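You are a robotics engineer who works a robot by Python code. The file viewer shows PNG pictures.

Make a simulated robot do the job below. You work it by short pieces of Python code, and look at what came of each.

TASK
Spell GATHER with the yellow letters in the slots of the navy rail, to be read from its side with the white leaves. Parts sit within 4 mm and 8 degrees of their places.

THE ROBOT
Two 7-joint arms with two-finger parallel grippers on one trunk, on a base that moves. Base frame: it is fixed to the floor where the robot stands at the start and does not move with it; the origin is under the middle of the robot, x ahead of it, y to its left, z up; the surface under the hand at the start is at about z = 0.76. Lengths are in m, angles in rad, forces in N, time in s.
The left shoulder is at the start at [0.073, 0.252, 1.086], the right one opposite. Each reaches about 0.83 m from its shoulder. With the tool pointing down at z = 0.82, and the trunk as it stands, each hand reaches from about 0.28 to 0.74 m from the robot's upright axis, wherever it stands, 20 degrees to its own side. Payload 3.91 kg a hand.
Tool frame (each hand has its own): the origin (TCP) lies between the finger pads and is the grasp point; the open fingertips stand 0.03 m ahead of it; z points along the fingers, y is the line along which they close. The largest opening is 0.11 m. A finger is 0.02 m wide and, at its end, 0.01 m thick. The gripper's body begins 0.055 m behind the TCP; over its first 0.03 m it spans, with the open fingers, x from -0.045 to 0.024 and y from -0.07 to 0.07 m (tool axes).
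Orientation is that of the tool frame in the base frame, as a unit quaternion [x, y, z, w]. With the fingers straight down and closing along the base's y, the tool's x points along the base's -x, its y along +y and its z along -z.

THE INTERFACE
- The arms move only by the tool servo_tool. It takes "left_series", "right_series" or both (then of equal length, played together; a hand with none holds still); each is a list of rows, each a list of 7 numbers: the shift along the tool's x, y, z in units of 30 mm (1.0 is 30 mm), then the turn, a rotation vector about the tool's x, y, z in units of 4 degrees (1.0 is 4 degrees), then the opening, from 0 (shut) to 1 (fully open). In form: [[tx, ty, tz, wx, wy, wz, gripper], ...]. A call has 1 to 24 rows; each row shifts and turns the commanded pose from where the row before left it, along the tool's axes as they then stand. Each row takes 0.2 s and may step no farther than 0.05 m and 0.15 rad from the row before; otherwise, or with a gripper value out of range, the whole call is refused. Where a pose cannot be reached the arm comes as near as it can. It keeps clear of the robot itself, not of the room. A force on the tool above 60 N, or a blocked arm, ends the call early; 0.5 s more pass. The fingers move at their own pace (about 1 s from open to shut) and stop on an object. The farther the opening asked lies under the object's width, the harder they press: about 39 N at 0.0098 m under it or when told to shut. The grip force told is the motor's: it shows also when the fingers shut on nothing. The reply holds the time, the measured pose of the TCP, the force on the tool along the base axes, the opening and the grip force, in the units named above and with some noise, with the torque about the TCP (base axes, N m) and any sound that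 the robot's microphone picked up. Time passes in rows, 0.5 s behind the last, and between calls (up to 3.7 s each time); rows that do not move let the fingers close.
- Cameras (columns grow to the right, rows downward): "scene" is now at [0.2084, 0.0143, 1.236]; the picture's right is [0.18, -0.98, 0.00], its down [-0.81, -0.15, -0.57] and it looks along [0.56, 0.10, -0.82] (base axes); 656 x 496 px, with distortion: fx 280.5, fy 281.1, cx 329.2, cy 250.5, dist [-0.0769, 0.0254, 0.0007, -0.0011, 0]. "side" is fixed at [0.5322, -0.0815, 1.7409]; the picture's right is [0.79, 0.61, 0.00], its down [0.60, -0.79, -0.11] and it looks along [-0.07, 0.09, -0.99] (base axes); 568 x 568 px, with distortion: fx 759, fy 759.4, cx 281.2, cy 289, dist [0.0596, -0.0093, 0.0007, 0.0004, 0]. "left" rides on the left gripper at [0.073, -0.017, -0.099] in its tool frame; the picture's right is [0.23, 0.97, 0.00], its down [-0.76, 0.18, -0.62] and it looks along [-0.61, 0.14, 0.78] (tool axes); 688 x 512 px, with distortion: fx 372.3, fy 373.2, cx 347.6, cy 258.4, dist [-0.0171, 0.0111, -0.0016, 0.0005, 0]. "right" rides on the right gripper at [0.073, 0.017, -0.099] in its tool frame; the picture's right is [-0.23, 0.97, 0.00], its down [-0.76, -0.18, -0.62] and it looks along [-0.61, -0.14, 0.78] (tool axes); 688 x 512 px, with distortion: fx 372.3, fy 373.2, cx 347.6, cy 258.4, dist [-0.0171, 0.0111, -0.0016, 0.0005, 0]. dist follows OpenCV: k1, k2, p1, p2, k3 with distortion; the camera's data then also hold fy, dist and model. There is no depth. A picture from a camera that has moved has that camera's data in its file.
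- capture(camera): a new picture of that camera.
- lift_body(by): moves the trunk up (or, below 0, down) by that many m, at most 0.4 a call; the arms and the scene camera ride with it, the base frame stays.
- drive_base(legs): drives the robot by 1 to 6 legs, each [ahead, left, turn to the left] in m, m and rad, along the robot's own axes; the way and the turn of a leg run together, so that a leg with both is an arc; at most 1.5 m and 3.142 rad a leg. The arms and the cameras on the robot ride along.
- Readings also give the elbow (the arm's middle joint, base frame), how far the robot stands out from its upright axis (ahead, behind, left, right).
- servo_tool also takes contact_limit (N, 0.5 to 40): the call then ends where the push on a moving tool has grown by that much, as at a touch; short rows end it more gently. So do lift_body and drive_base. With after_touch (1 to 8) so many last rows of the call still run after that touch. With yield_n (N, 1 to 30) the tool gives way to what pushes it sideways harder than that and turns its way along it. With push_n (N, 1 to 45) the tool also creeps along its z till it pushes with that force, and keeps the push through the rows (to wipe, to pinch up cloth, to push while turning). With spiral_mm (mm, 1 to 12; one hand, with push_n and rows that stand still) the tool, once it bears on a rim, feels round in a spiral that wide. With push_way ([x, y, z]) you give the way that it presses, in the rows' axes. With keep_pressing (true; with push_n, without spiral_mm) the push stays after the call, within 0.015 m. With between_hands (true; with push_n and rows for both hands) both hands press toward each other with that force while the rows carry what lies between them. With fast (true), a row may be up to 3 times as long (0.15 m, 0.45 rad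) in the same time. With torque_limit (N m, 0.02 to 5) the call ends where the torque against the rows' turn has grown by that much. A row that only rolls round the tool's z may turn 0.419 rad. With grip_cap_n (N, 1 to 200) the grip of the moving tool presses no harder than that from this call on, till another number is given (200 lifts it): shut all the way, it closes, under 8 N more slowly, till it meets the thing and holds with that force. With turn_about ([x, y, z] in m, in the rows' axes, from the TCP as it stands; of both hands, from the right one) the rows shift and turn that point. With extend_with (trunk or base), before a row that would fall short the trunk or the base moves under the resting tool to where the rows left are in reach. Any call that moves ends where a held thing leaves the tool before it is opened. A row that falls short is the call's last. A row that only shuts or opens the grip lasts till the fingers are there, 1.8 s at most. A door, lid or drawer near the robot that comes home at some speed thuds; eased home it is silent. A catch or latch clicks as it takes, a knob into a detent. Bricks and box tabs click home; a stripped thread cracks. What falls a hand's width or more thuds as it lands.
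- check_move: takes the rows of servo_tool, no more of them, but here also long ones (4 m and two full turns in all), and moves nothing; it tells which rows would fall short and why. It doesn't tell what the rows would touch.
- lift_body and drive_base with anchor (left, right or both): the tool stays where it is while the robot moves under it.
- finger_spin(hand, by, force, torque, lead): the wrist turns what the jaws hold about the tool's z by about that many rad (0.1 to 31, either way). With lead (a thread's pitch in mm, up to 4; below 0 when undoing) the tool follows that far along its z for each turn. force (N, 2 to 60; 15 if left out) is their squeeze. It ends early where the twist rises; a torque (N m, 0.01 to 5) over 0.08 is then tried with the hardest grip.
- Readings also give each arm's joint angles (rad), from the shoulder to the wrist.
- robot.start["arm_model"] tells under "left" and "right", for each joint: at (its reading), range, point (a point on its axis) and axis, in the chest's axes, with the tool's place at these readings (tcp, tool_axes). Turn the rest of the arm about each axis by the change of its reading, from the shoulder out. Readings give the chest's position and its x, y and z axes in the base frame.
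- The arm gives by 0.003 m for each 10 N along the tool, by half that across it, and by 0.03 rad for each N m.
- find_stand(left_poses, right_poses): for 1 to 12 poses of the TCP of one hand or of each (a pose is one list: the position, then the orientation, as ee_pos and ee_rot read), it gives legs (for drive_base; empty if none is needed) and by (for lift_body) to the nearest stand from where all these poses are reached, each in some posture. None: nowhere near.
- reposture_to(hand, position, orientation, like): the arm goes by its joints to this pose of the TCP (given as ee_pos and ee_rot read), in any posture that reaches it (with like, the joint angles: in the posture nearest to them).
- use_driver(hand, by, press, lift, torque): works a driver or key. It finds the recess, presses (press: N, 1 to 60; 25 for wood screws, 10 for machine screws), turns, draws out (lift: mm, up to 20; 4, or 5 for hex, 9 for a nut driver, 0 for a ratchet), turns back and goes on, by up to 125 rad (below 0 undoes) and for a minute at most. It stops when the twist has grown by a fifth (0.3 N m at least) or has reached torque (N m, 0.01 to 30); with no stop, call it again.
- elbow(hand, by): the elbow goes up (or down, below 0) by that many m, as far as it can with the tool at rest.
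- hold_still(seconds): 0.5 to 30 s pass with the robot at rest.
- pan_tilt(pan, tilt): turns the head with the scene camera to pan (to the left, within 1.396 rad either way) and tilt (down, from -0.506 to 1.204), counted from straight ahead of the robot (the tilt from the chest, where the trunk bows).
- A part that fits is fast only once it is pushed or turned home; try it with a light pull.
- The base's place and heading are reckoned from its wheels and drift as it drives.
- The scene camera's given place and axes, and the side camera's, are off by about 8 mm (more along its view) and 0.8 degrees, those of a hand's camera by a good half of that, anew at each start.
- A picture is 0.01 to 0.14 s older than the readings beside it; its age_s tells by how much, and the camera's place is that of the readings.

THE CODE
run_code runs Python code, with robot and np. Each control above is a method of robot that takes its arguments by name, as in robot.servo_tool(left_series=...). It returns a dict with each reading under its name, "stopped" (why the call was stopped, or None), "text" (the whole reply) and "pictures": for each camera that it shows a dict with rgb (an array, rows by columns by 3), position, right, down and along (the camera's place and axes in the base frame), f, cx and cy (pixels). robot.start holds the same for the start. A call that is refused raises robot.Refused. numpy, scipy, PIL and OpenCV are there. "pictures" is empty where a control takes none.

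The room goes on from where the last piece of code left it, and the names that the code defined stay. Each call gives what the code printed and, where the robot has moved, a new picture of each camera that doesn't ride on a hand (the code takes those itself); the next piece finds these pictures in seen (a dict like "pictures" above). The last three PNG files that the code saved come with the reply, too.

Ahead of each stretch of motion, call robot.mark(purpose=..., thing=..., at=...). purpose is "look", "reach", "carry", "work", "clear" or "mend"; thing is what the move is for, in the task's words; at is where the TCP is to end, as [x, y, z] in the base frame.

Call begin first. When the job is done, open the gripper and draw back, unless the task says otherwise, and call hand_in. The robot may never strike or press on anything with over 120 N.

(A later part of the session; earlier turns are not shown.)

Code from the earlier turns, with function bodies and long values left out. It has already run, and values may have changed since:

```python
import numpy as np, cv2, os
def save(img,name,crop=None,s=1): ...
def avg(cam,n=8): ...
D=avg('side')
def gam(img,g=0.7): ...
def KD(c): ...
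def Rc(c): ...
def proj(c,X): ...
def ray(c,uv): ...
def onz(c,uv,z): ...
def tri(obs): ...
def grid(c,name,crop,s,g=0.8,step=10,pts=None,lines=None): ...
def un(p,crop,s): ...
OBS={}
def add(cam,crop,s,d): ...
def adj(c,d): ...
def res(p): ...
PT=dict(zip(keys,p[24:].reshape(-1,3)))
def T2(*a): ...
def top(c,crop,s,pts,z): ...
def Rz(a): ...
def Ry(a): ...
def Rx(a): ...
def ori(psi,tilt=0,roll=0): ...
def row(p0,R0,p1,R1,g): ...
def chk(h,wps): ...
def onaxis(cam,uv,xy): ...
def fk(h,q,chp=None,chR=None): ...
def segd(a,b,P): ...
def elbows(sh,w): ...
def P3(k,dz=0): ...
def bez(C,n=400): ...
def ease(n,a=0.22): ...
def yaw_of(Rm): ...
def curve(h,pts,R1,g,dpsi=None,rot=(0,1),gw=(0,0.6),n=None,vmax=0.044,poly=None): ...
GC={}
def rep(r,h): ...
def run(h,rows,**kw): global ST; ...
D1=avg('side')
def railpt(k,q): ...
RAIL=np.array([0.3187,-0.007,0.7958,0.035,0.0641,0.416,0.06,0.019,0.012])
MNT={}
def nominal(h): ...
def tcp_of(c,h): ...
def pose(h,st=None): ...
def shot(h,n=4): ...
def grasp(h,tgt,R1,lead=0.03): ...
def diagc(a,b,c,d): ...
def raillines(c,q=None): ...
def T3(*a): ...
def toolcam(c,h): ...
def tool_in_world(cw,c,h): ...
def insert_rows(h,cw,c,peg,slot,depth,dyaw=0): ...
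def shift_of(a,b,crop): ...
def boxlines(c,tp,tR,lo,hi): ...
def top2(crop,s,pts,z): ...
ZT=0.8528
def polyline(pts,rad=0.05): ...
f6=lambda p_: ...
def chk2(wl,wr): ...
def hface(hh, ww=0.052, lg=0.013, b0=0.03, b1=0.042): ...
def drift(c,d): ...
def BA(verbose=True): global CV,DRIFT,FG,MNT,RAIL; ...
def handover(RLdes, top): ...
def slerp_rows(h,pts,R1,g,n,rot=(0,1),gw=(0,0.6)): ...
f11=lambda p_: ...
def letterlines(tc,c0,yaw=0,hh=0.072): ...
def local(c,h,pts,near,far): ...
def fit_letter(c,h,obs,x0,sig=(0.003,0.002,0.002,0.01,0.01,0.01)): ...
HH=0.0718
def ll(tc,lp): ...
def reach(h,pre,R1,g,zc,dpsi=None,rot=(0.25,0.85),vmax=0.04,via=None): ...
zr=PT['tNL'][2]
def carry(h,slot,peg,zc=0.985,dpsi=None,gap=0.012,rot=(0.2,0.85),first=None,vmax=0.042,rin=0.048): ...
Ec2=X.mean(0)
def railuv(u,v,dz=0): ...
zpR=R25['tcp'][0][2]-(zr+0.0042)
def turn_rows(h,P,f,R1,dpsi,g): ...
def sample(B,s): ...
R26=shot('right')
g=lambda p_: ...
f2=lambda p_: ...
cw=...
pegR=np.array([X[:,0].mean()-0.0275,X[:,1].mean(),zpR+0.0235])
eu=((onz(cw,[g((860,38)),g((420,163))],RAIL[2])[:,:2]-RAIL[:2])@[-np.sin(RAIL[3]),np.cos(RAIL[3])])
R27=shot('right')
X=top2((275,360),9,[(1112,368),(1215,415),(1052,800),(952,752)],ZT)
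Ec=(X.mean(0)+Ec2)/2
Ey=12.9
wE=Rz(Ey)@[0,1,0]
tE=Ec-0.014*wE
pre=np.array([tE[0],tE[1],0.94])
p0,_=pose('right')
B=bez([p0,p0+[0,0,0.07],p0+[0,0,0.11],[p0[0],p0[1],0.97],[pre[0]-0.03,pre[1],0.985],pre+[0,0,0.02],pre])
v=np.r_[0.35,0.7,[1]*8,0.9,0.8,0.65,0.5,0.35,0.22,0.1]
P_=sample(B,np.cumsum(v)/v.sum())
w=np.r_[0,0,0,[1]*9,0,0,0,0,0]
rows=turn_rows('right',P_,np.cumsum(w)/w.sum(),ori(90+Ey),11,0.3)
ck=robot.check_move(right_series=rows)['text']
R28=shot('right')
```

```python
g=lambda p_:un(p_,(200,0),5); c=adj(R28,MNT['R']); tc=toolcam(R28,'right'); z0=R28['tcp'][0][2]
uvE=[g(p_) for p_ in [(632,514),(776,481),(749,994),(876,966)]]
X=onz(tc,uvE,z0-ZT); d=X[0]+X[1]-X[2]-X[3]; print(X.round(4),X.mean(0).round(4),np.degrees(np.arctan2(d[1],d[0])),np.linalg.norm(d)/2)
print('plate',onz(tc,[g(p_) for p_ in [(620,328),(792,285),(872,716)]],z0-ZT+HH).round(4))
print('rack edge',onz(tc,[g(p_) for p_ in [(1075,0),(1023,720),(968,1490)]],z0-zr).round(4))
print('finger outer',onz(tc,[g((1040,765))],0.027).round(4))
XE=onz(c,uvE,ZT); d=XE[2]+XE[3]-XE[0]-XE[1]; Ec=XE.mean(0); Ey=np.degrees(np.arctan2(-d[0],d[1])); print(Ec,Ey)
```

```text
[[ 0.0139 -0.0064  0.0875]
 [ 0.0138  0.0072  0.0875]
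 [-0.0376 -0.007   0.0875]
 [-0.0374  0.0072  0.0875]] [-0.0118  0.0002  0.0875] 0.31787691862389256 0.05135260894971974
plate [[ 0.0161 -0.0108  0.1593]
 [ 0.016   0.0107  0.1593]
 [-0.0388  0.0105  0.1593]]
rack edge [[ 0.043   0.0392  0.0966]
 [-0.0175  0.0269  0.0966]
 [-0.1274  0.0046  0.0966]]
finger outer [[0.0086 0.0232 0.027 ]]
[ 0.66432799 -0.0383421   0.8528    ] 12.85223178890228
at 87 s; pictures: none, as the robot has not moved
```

```python
wE=Rz(Ey)@[0,1,0]; tE=Ec-0.014*wE; tE[2]=0.856
rows,_=curve('right',[tE+[0,0,0.065],tE+[0,0,0.05],tE+[0,0,0.03],tE],ori(90+Ey),GC['right'],rot=(0,0.4),vmax=0.011)
r=run('right',rows,contact_limit=5)
if not r['stopped']: r=run('right',[[0]*6+[0.16],[0]*6+[0.0]])
R29=shot('right'); print(tE,R29['tcp'][0]); grid(R29,'a.png',(250,40,470,330),5,0.7)
```

```text
right t 90.6 stopped None p [ 0.6682 -0.0514  0.8545] yaw 103.24 z [-0.0019  0.0041 -1.    ] F [-0.1, -0.4, 0.2] T [-0.02, 0.0, 0.0] w 0.0254 gf 0.1 elb [0.378, -0.149, 1.0616] q [2.033, 0.342, -1.546, 0.782, -1.616, 1.52, 1.773] chest [0.0414, 0.1852, 1.0943]
{"right joints allow a turn about the tool's z of": [1.222, -4.712]}
right t 91.6 stopped None p [ 0.6681 -0.0514  0.8547] yaw 102.91 z [-0.0022 -0.0059 -1.    ] F [0.3, -0.6, -0.5] T [0.04, -0.03, -0.04] w 0.0137 gf 39.0 elb [0.378, -0.149, 1.0616] q [2.035, 0.34, -1.55, 0.784, -1.621, 1.522, 1.782] chest [0.0413, 0.1852, 1.0943]
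{'left_mean force': [0.1, -0.02, -0.28], 'right_mean force': [-0.1, 0.16, 0.07], "right joints allow a turn about the tool's z of": [1.222, -4.712]}
[ 0.66744212 -0.05199135  0.856     ] [ 0.66758145 -0.05155049  0.8555459 ]
at 92 s; pictures: scene, side, a.png
```

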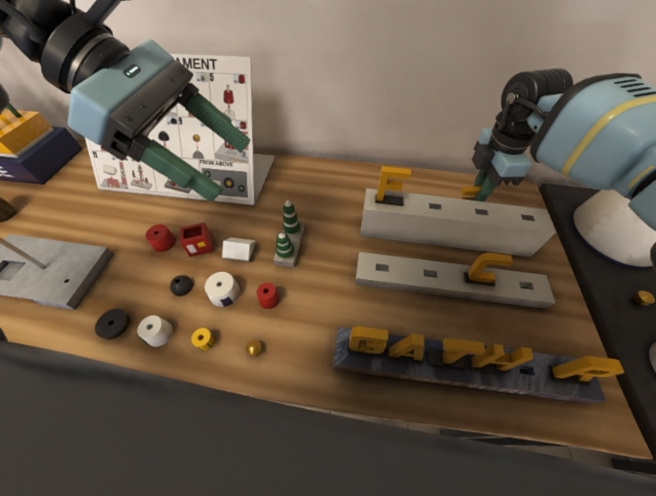

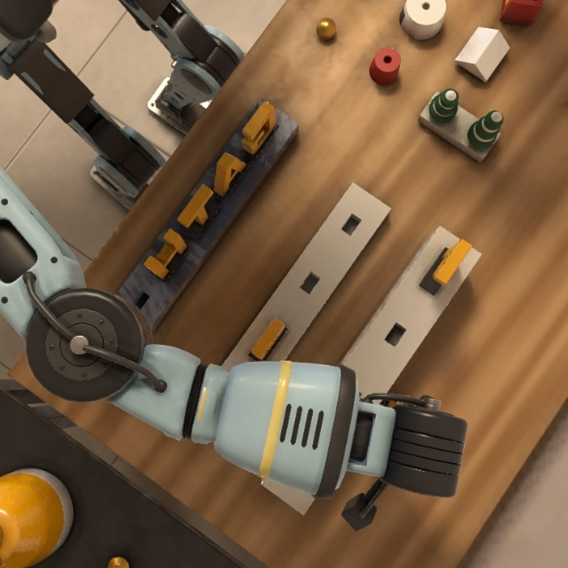

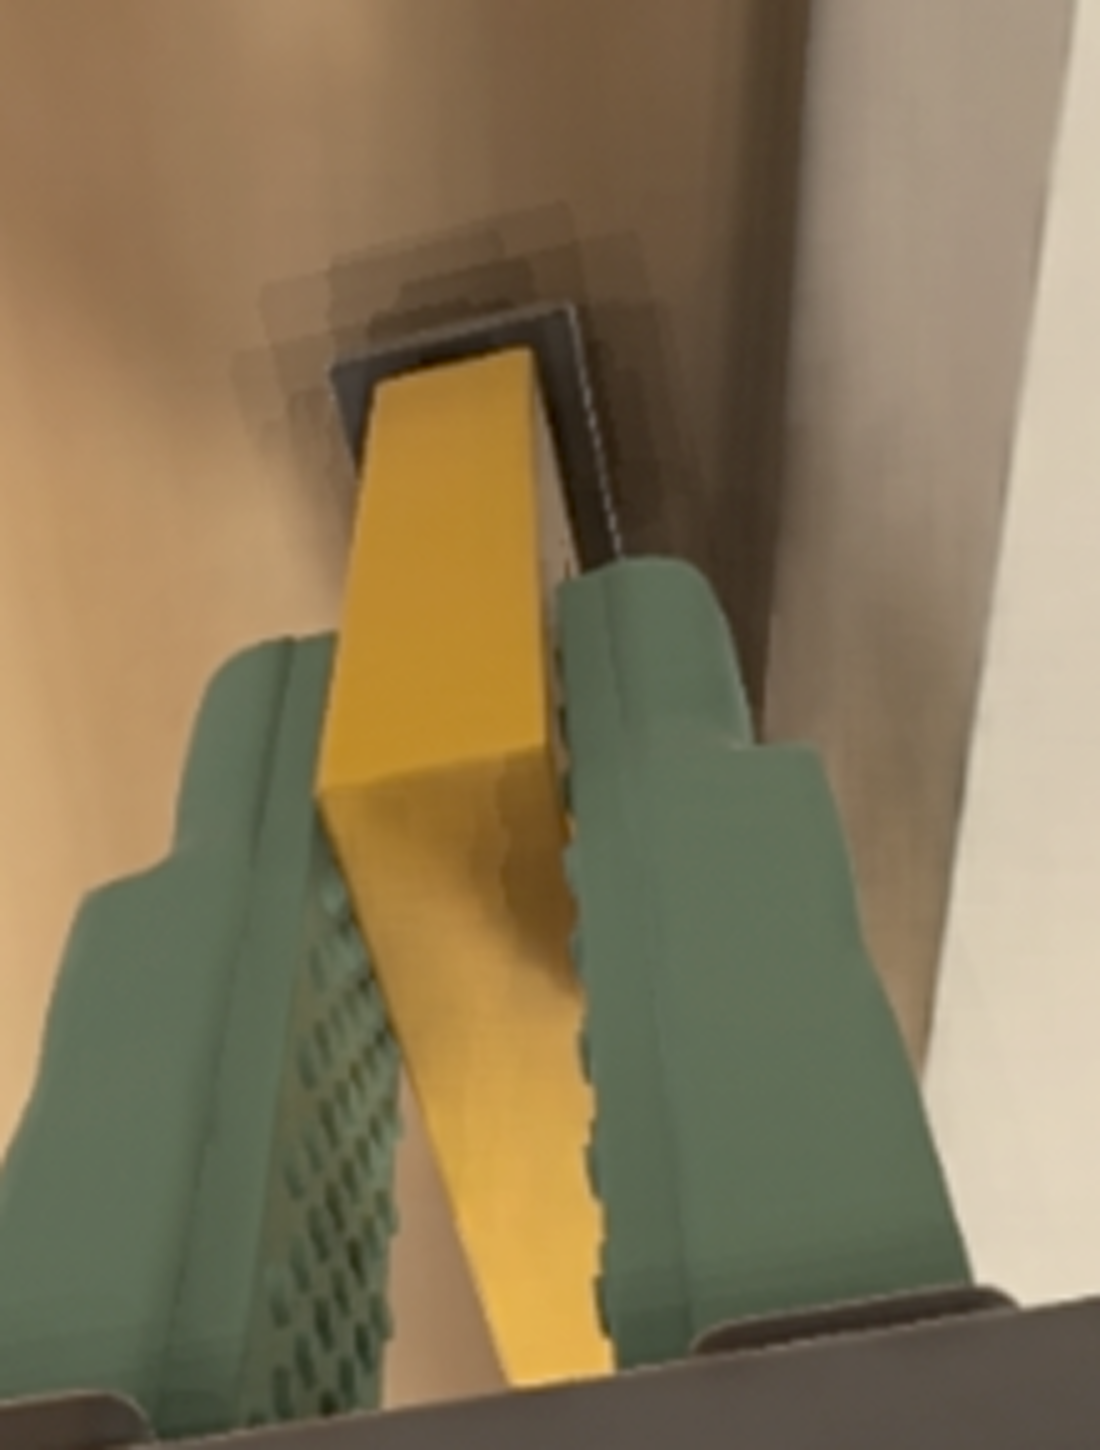

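```python
tc=toolcam(R29,'right'); g=lambda p_:un(p_,(250,40),5)
zpE=R29['tcp'][0][2]-(ZT-HH)
X=onz(tc,[g((328,372)),g((574,309))],zpE); print(zpE,X.round(4),onz(tc,[g((314,794)),g((547,746))],zpE-HH).round(4))
pegE=np.array([X[:,0].mean()-0.0275,X[:,1].mean(),zpE+0.0235]); print(pegE)
p0,Ra=pose('right'); RP=ori(-90+np.degrees(RAIL[3])); tgt=railpt('r5',RAIL)+[0,0,0.014]-RP@pegE
B=polyline([p0,[p0[0],p0[1],0.998],[tgt[0],tgt[1],0.998],tgt],[(0.035,0.05),(0.05,0.04)])
v=np.r_[0.7,1.25,1.35,1.25,[1]*16,0.95,0.8,0.6,0.3]; P_=sample(B,np.cumsum(v)/v.sum())
w=np.r_[0,0,0,0.5,[1]*19,0.55]; rows=turn_rows('right',P_,np.cumsum(w)/w.sum(),RP,169,0.0)
ck=robot.check_move(right_series=rows)['text']; print(P_.round(3)[[0,1,2,3,4,5,6,-7,-6,-5,-4,-3,-2,-1]],ck); assert ck.startswith('every')
robot.mark(purpose='carry',thing='letter E, turned to read right, to slot 5 of the navy rail',at=(tgt-[0,0,0.033]).tolist())
r=run('right',rows)
R30=shot('right'); print(tgt,R30['tcp'][0],yaw_of(R30['tcp'][1]),R30['tcp'][1][:,2])
grid(R30,'a.png',(0,0,688,400),2.2,lines=raillines(adj(R30,MNT['R'])))
grid(R30,'b.png',(220,0,440,240),6,0.6)
```

```text
0.07454589988337013 [[ 0.0138 -0.0107  0.0745]
 [ 0.0141  0.0113  0.0745]] [[ 0.012  -0.007   0.0027]
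 [ 0.012   0.0067  0.0027]]
[-0.01353476  0.0002737   0.0980459 ]
turn 169.0 max step 0.03185303410206676 0.1471376479725898
[[ 0.668 -0.052  0.872]
 [ 0.668 -0.052  0.902]
 [ 0.668 -0.052  0.933]
 [ 0.668 -0.052  0.963]
 [ 0.66  -0.052  0.985]
 [ 0.64  -0.055  0.996]
 [ 0.617 -0.057  0.998]
 [ 0.359 -0.087  0.996]
 [ 0.338 -0.089  0.986]
 [ 0.329 -0.091  0.965]
 [ 0.328 -0.091  0.942]
 [ 0.328 -0.091  0.923]
 [ 0.328 -0.091  0.909]
 [ 0.328 -0.091  0.902]] every row is in reach
right t 96.8 stopped None p [ 0.3298 -0.0911  0.902 ] yaw -87.73 z [-0.0015  0.0042 -1.    ] F [-0.6, 0.0, -1.2] T [0.03, 0.01, -0.06] w 0.0137 gf 38.7 elb [0.1954, -0.3668, 1.0748] q [1.997, 1.216, -1.417, 2.449, -1.557, 1.627, -0.387] chest [0.0414, 0.1851, 1.0942]
{"right joints allow a turn about the tool's z of": [3.316, -2.618]}
[ 0.32826187 -0.09055826  0.90223685] [ 0.32855991 -0.09164265  0.90190916] -87.855414697354 [ 0.00117124  0.00647262 -0.99997837]
at 97 s; pictures: scene, side, a.png, b.png
```

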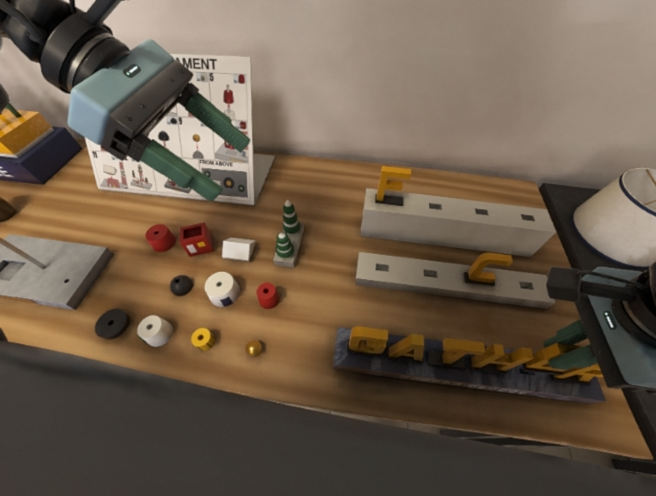

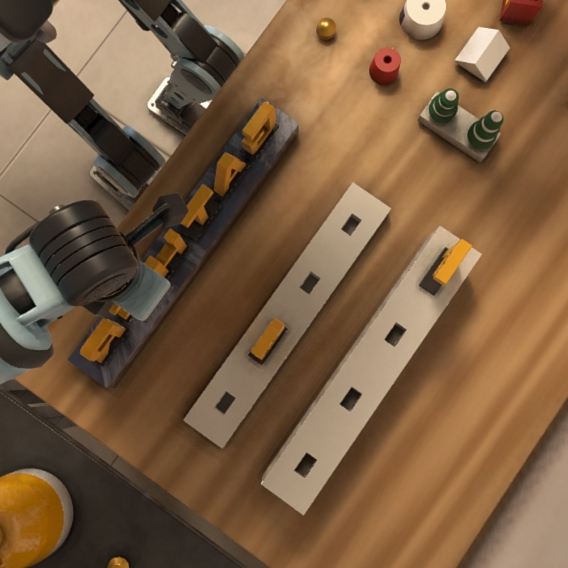

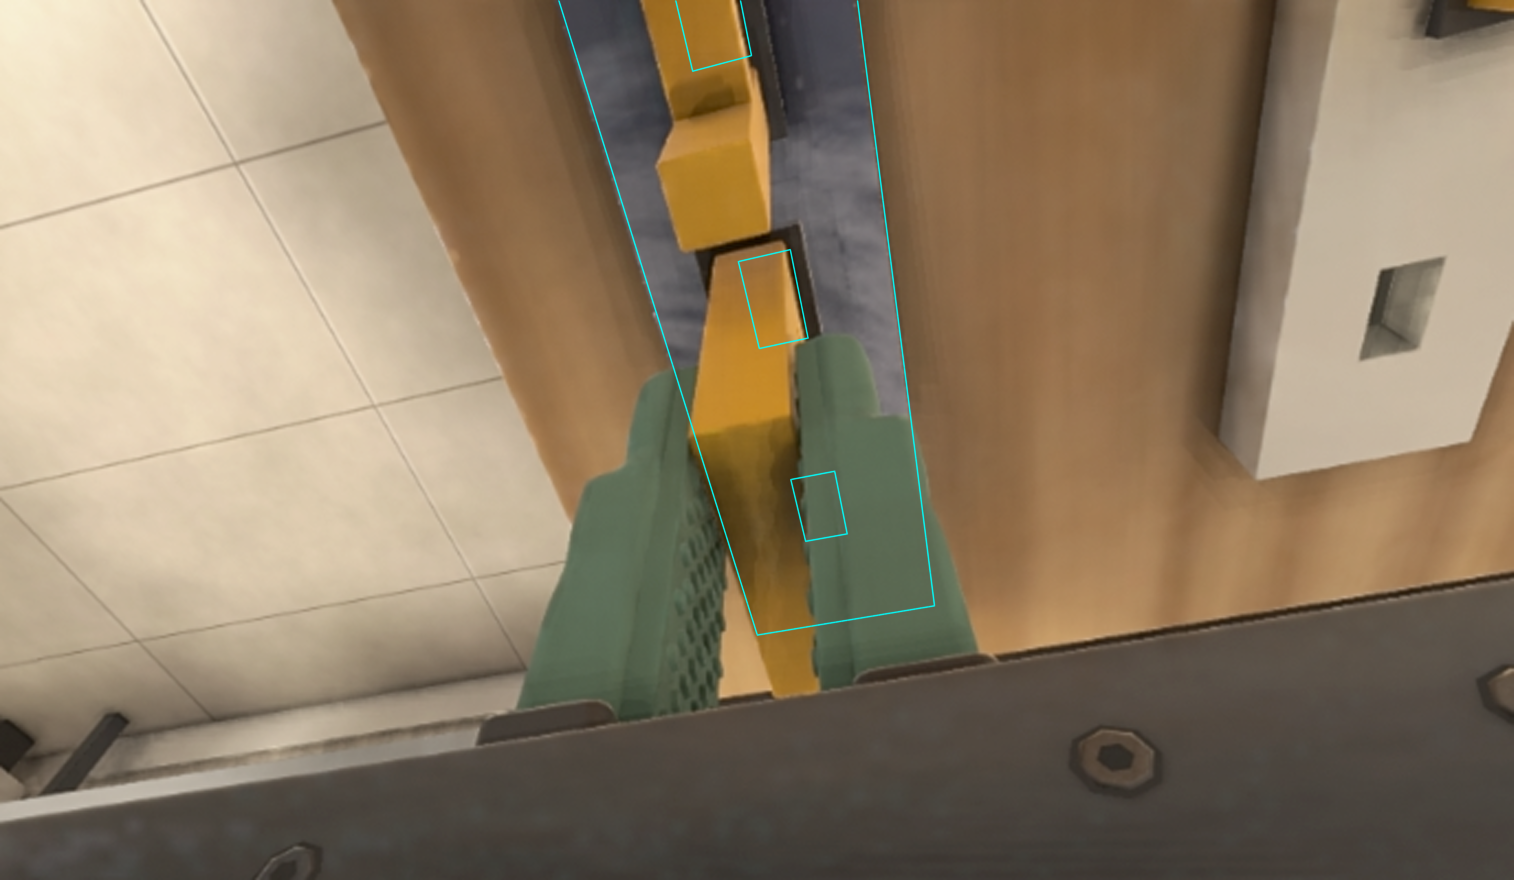

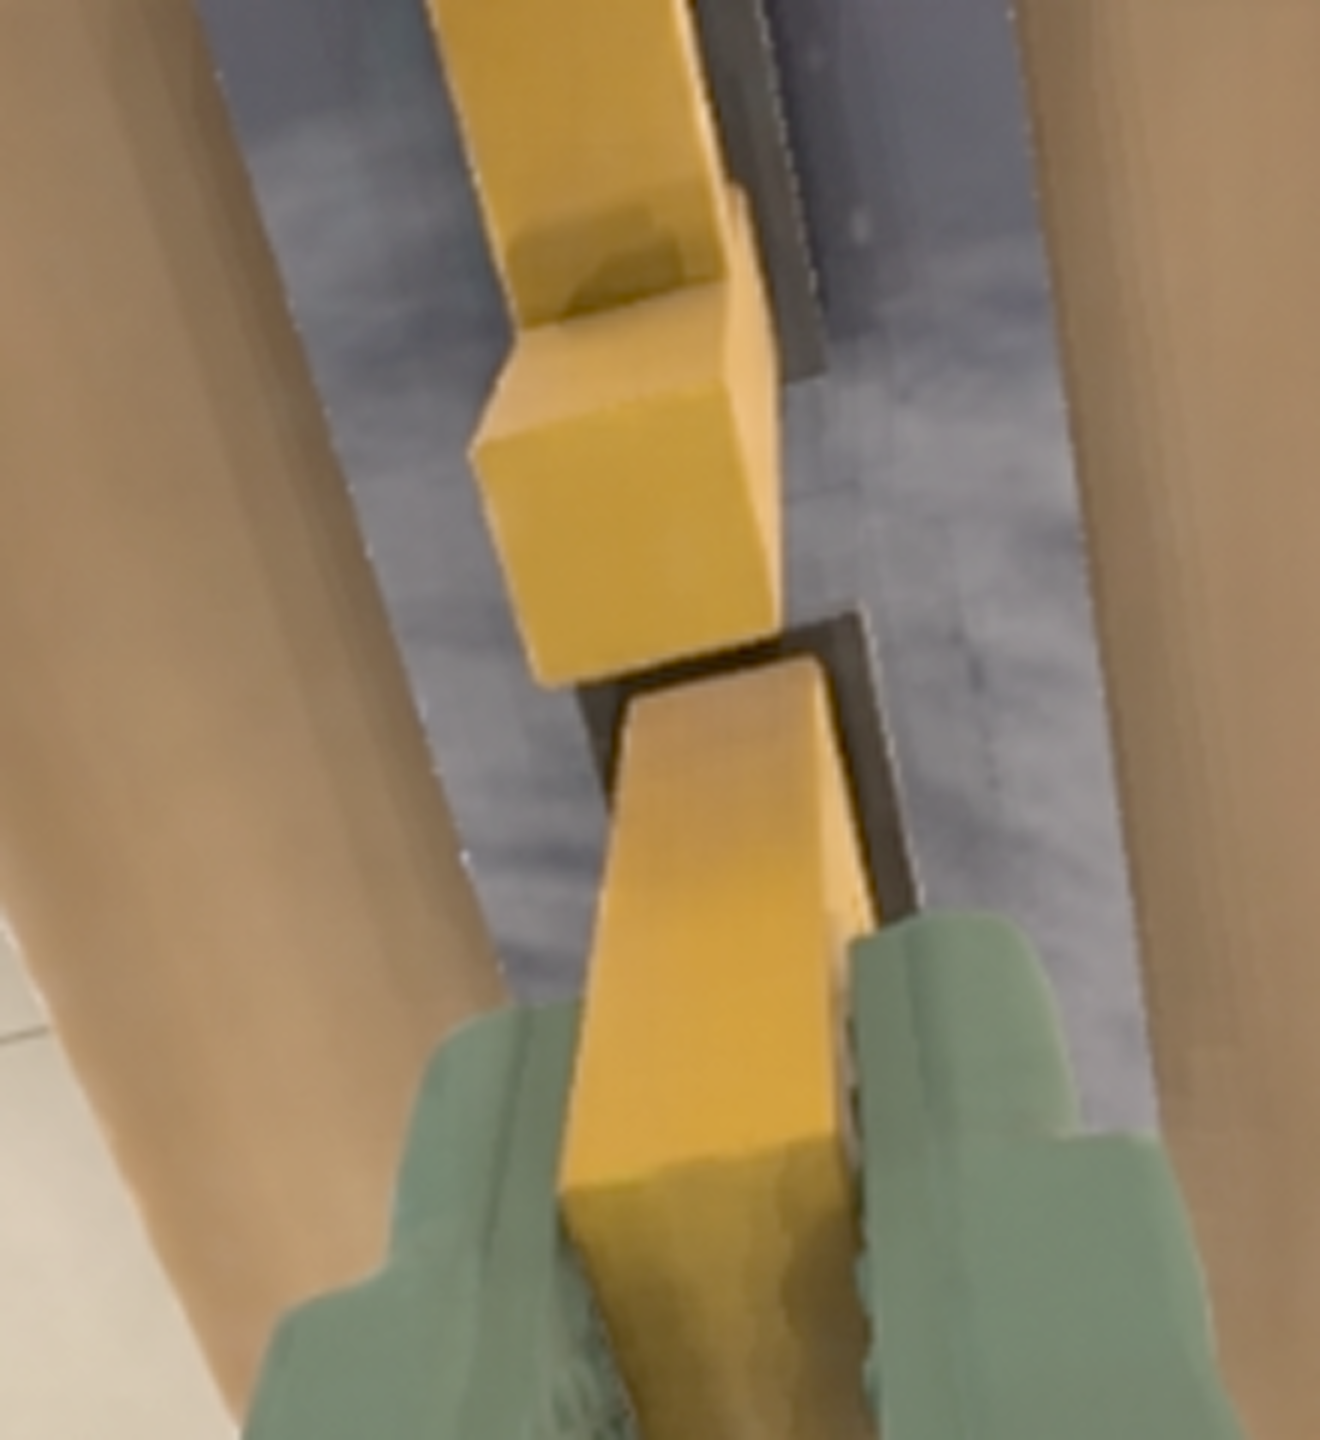

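```python
g=lambda p_:un(p_,(220,0),6)
uH=-0.5*RAIL[4]; PT['pF']=railuv(uH-0.0275,0.0108,0.0042)
cw=local(R30,'right',dict(pF=g((828,373)),lNR=f2((1259,480)),lFR=f2((1472,440)),ls4=f2(diagc((1381,270),(1446,256),(1421,348),(1359,360)))),[g(p_) for p_ in [(218,75),(369,550),(465,857),(503,968)]],[g(p_) for p_ in [(1012,10),(1066,420),(1160,1130)]])
tc=toolcam(R30,'right'); X=onz(tc,[g((629,698)),g((818,655)),g((862,610))],zpE); print(X.round(4),onz(tc,[g((556,1192)),g((836,1134))],zpE-HH).round(4))
pegE=np.array([((X[:2,0].mean()-0.0258)+(X[2,0]-0.0275))/2,X[:2,1].mean(),zpE+0.0235]); print(pegE)
rows=insert_rows('right',cw,R30,pegE,5,0.024,dyaw=-0.2)
```

```text
view [-0.0002 -0.0002  0.0002  0.     -0.0005  0.0075] res [-2.9 -0.3 -1.3 -0.5  0.1  1.4  0.4  0.5  0.1 -0.2 -1.3 -0.2 -0.1 -0.6
 -1.4]
[[ 0.0121 -0.007   0.0745]
 [ 0.012   0.0071  0.0745]
 [ 0.0143  0.0108  0.0745]] [[ 0.012  -0.007   0.0027]
 [ 0.0121  0.0067  0.0027]]
[-1.34793154e-02  3.88420429e-05  9.80458999e-02]
peg [ 0.3293 -0.1045  0.8035] slot [ 0.329  -0.1041  0.7902] err [-0.0004  0.0004 -0.0133] yaw -88.21 z [ 0.0054  0.0057 -1.    ]
at 97 s; pictures: none, as the robot has not moved
```

```python
rows=insert_rows('right',cw,R30,pegE,5,0.024,dyaw=-0.05)
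r=run('right',rows,contact_limit=8)
R31=shot('right'); print(R31['tcp'][0],'peg depth',RAIL[2]-(R31['tcp'][0][2]-pegE[2])); grid(R31,'a.png',(220,0,440,240),5,0.6,lines=raillines(adj(R31,MNT['R'])))
```

```text
peg [ 0.3293 -0.1045  0.8035] slot [ 0.329  -0.1041  0.7902] err [-0.0004  0.0004 -0.0133] yaw -88.21 z [ 0.0054  0.0057 -1.    ]
right t 99.7 stopped stopped in row 11 (right hand): the force on the tool changed by as much as was asked; the commanded pose now lies on the row's line, as far along as the tool got p [ 0.3296 -0.0905  0.8705] yaw -87.89 z [ 0.0028  0.0029 -1.    ] F [-0.2, -1.1, 0.0] T [-0.03, -0.04, 0.0] w 0.0137 gf 39.0 elb [0.1957, -0.3679, 1.0643] q [1.957, 1.211, -1.499, 2.447, -1.66, 1.562, -0.379] chest [0.0413, 0.1852, 1.0939]
{"right joints allow a turn about the tool's z of": [3.316, -2.618], 'stopped in row 11 (right hand)': "the force on the tool changed by as much as was asked; the commanded pose now lies on the row's line, as far along as the tool got"}
[ 0.32918066 -0.08984309  0.8703821 ] peg depth 0.017854747290731
at 100 s; pictures: scene, side, a.png
```

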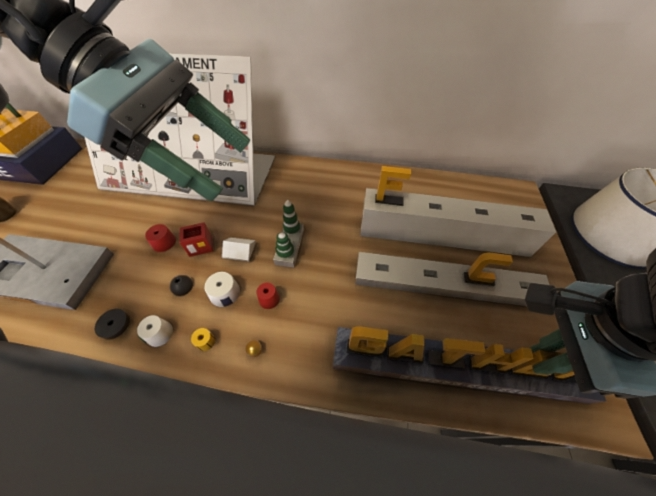

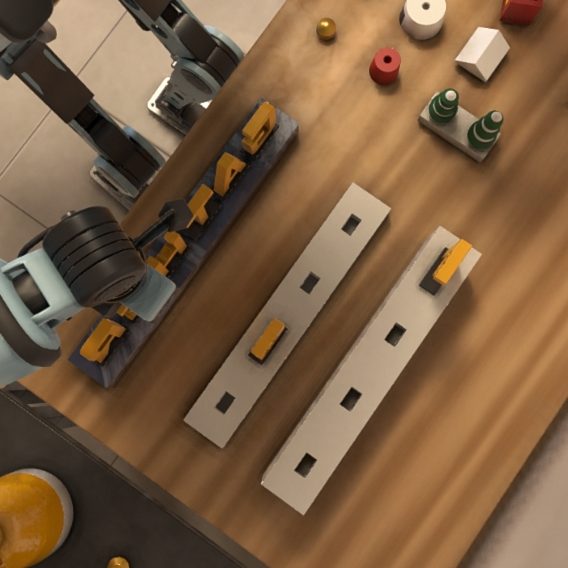

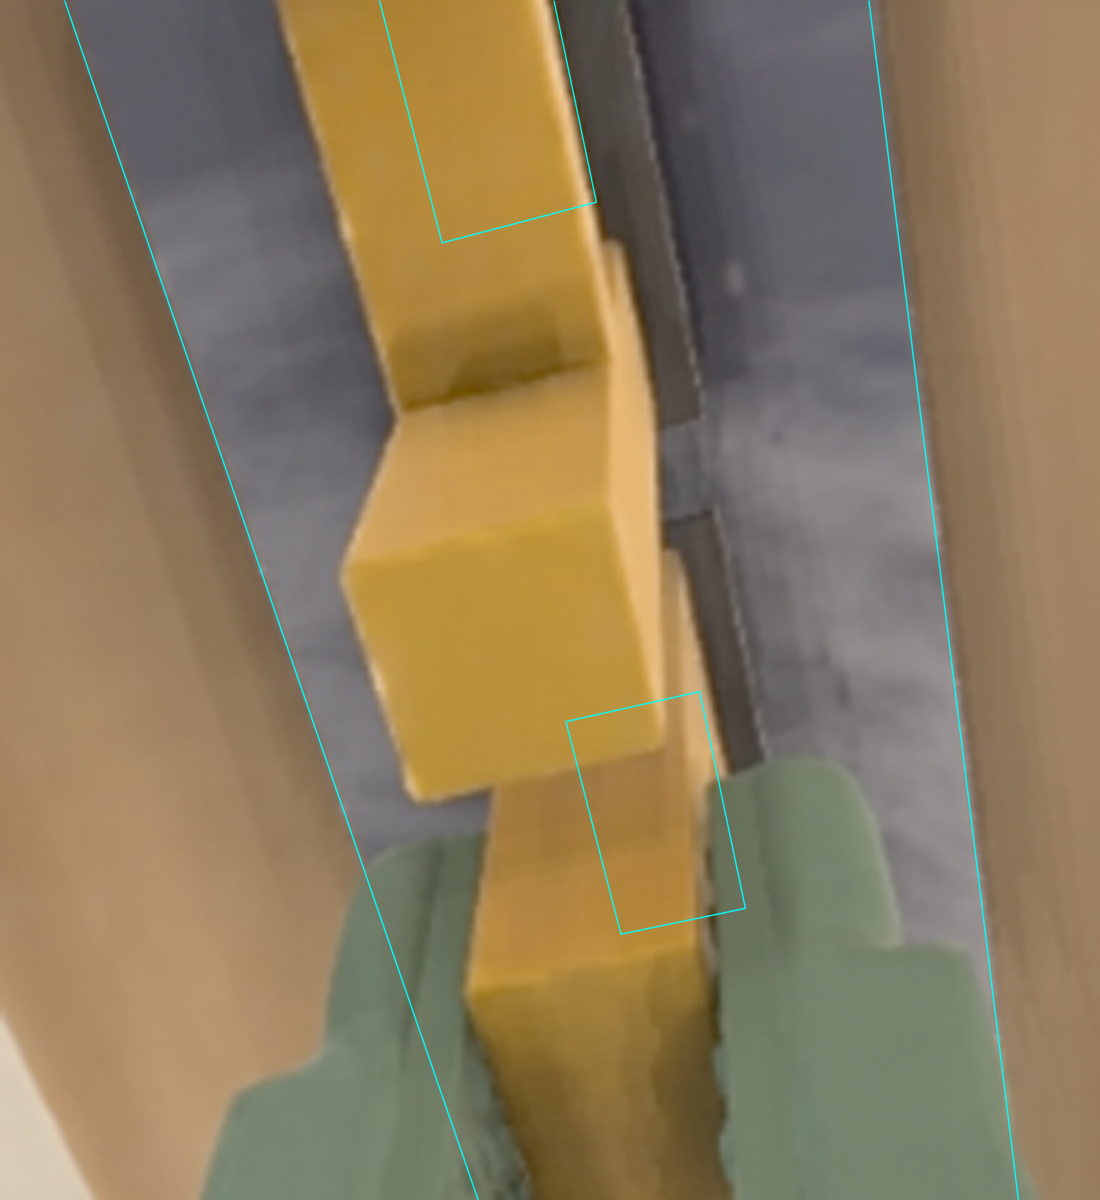

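```python
robot.mark(purpose='clear',thing='letter E and the finished rail',at=[0.37,-0.09,1.04])
r=run('right',[[0]*6+[0.3]])
p0,Ra=pose('right')
rows,P_=curve('right',[p0+[0,0,0.08],p0+[0.005,0,0.13],(0.37,-0.09,1.04)],ori(-88),0.7,gw=(0.4,1),vmax=0.035)
ck=robot.check_move(right_series=rows)['text']; print(ck); assert ck.startswith('every')
r=run('right',rows)
SF=avg('scene');DF=avg('side');RF=shot('right')
cs=adj(SF,MNT['S'])
def wordlines(c):
    Ls=[]
    for i in range(6): Ls+=boxlines(c,railpt('r%d'%(i+1),RAIL),Rz(np.degrees(RAIL[3])),(-0.007,-0.026,0.0042),(0.007,0.026,0.076))
    return Ls
grid(SF,'a.png',(320,290,640,410),4.8,0.65)
grid(SF,'b.png',(320,290,640,410),4.8,0.65,lines=wordlines(cs))
grid(DF,'c.png',(50,80,320,400),4,0.7,lines=wordlines(CV['D']))
for nm,cr in dict(F=(415,235,480,300),C=(245,315,292,368),rack=(255,470,315,520),low=(180,380,260,455),trees=(415,85,505,165),red=(365,45,405,90),ball=(312,14,342,44)).items(): print(nm,shift_of(D,DF,cr) if nm not in('ball',) else shift_of(D1,DF,cr))
```

```text
right t 100.2 stopped None p [ 0.3296 -0.0905  0.8705] yaw -87.89 z [ 0.0028  0.0029 -1.    ] F [-0.1, 0.4, 0.2] T [-0.01, 0.02, -0.02] w 0.0329 gf 0.0 elb [0.1957, -0.3679, 1.0643] q [1.957, 1.211, -1.499, 2.447, -1.66, 1.562, -0.379] chest [0.0414, 0.1852, 1.0939]
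{'left_mean force': [0.23, 0.01, 0.09], 'right_mean force': [-0.15, -0.24, 0.28], "right joints allow a turn about the tool's z of": [3.316, -2.618]}
every row is in reach
right t 102.1 stopped None p [ 0.3693 -0.0912  1.0399] yaw -87.89 z [-2.8e-03 -1.0e-04 -1.0e+00] F [-0.4, 0.5, 0.9] T [0.04, -0.02, 0.01] w 0.0767 gf 0.0 elb [0.2336, -0.3475, 1.1267] q [2.288, 1.07, -1.267, 2.187, -1.218, 1.89, -0.426] chest [0.0404, 0.1846, 1.0932]
{"right joints allow a turn about the tool's z of": [3.491, -2.618]}
F (array([0.12, 0.24], dtype=float32), 0.942)
C (array([0.2 , 0.04], dtype=float32), 0.827)
rack (array([0.4 , 0.02], dtype=float32), 0.737)
low (array([-0.02,  0.17], dtype=float32), 0.962)
trees (array([0.02, 0.04], dtype=float32), 0.975)
red (array([-0.01, -0.04], dtype=float32), 0.81)
ball (array([-0.35, -0.16], dtype=float32), 0.845)
at 102 s; pictures: scene, side, a.png, b.png, c.png
```

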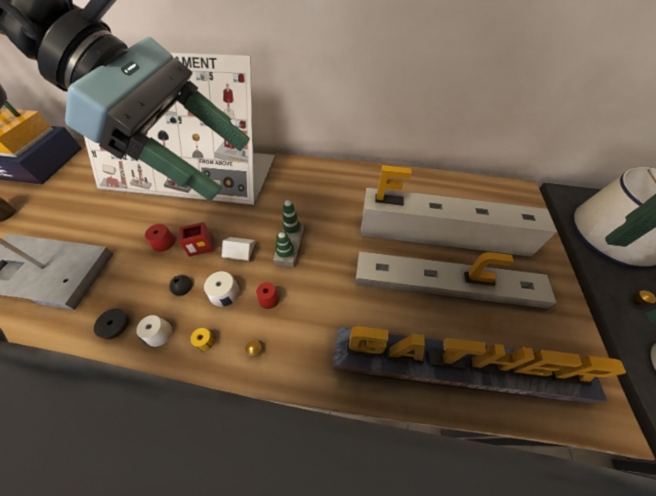

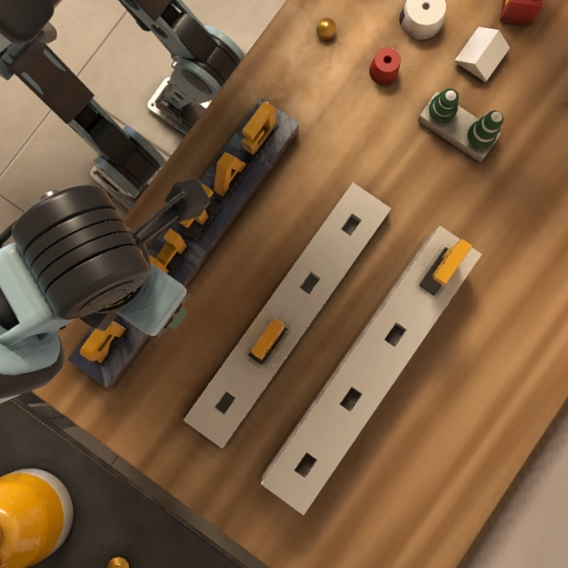

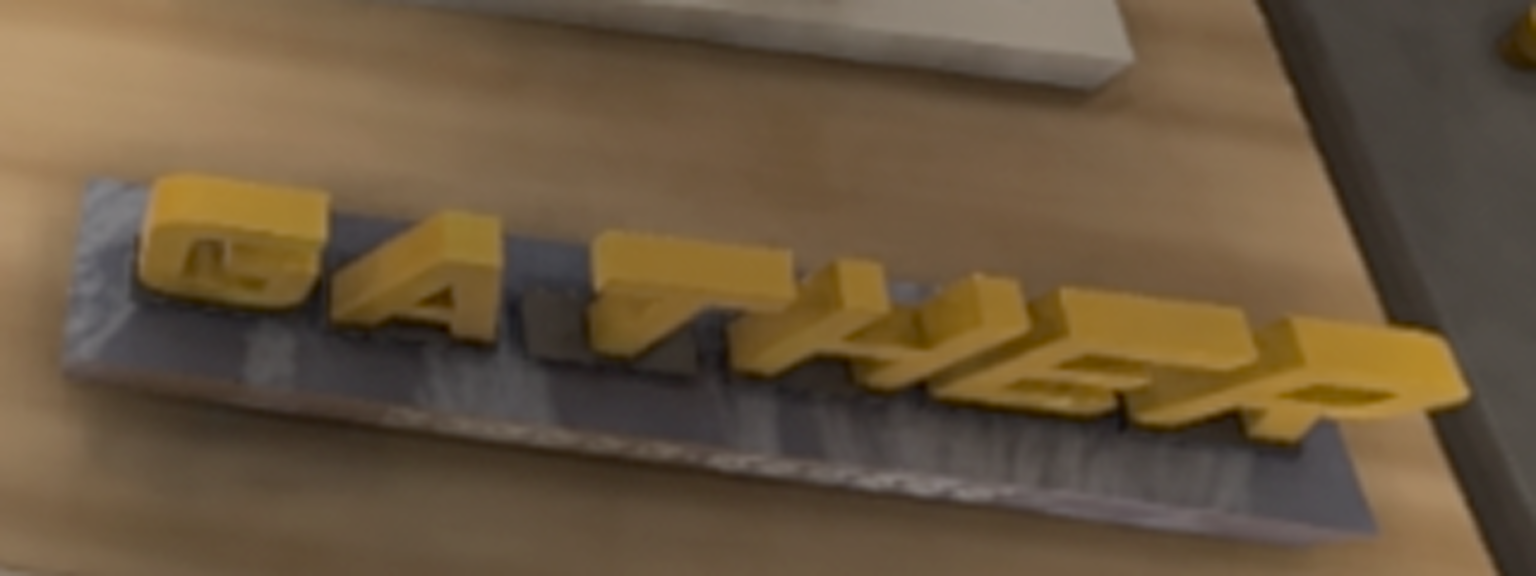

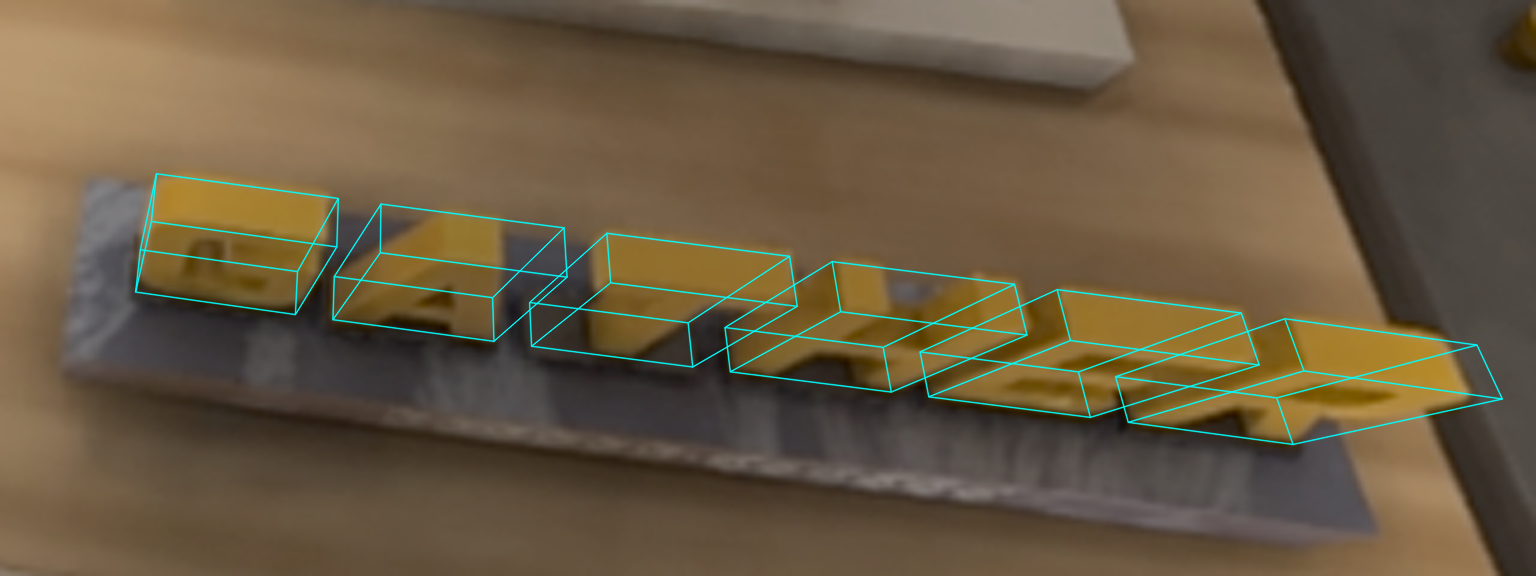

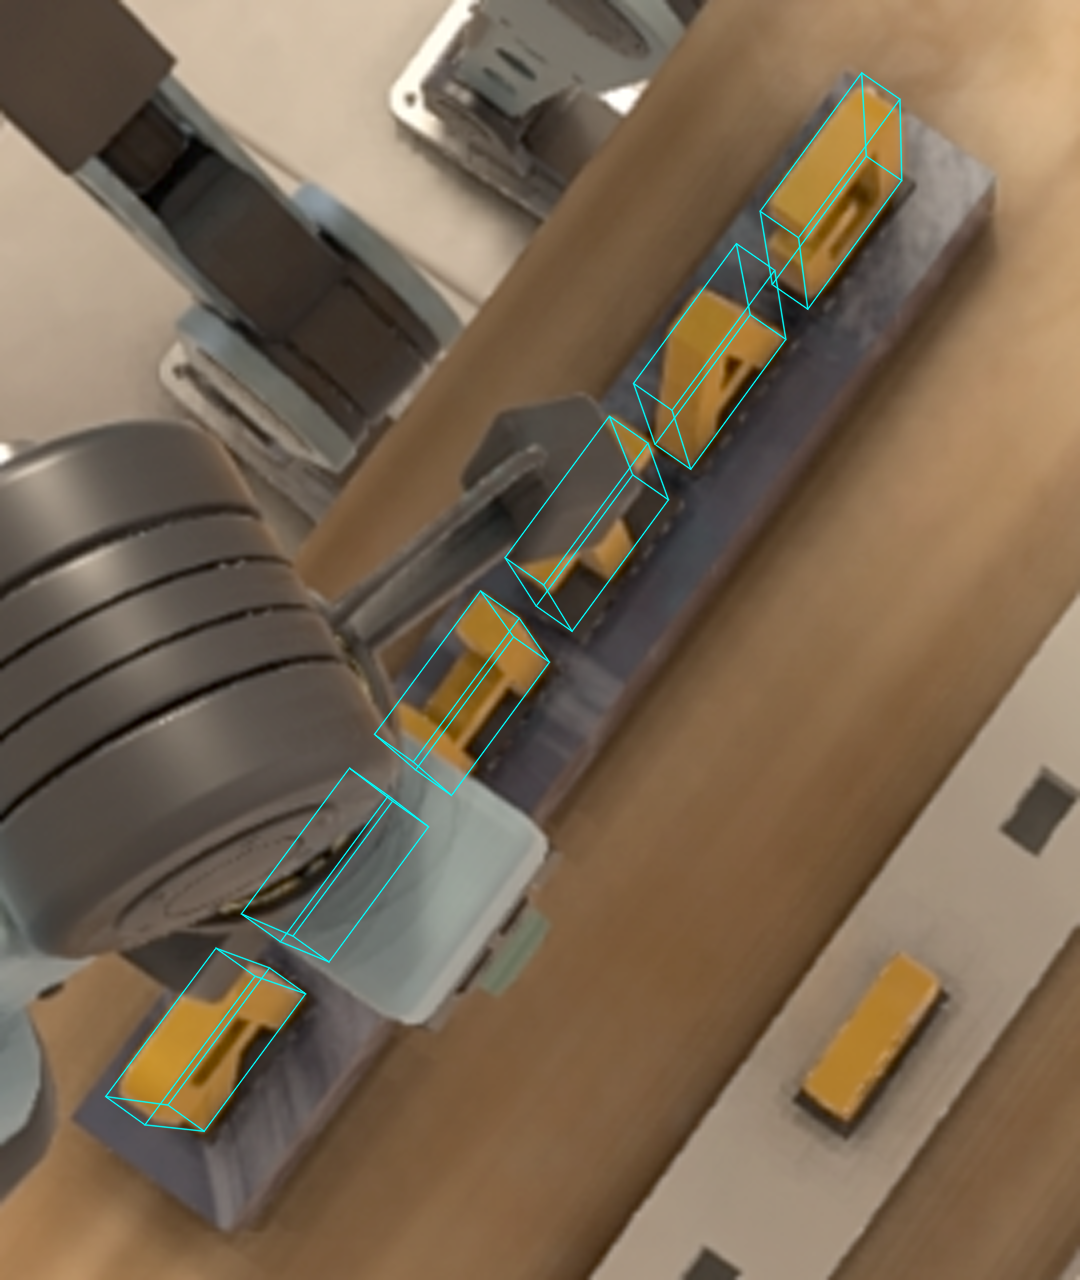

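Request:
hand_in()

```text
Handed in.
```

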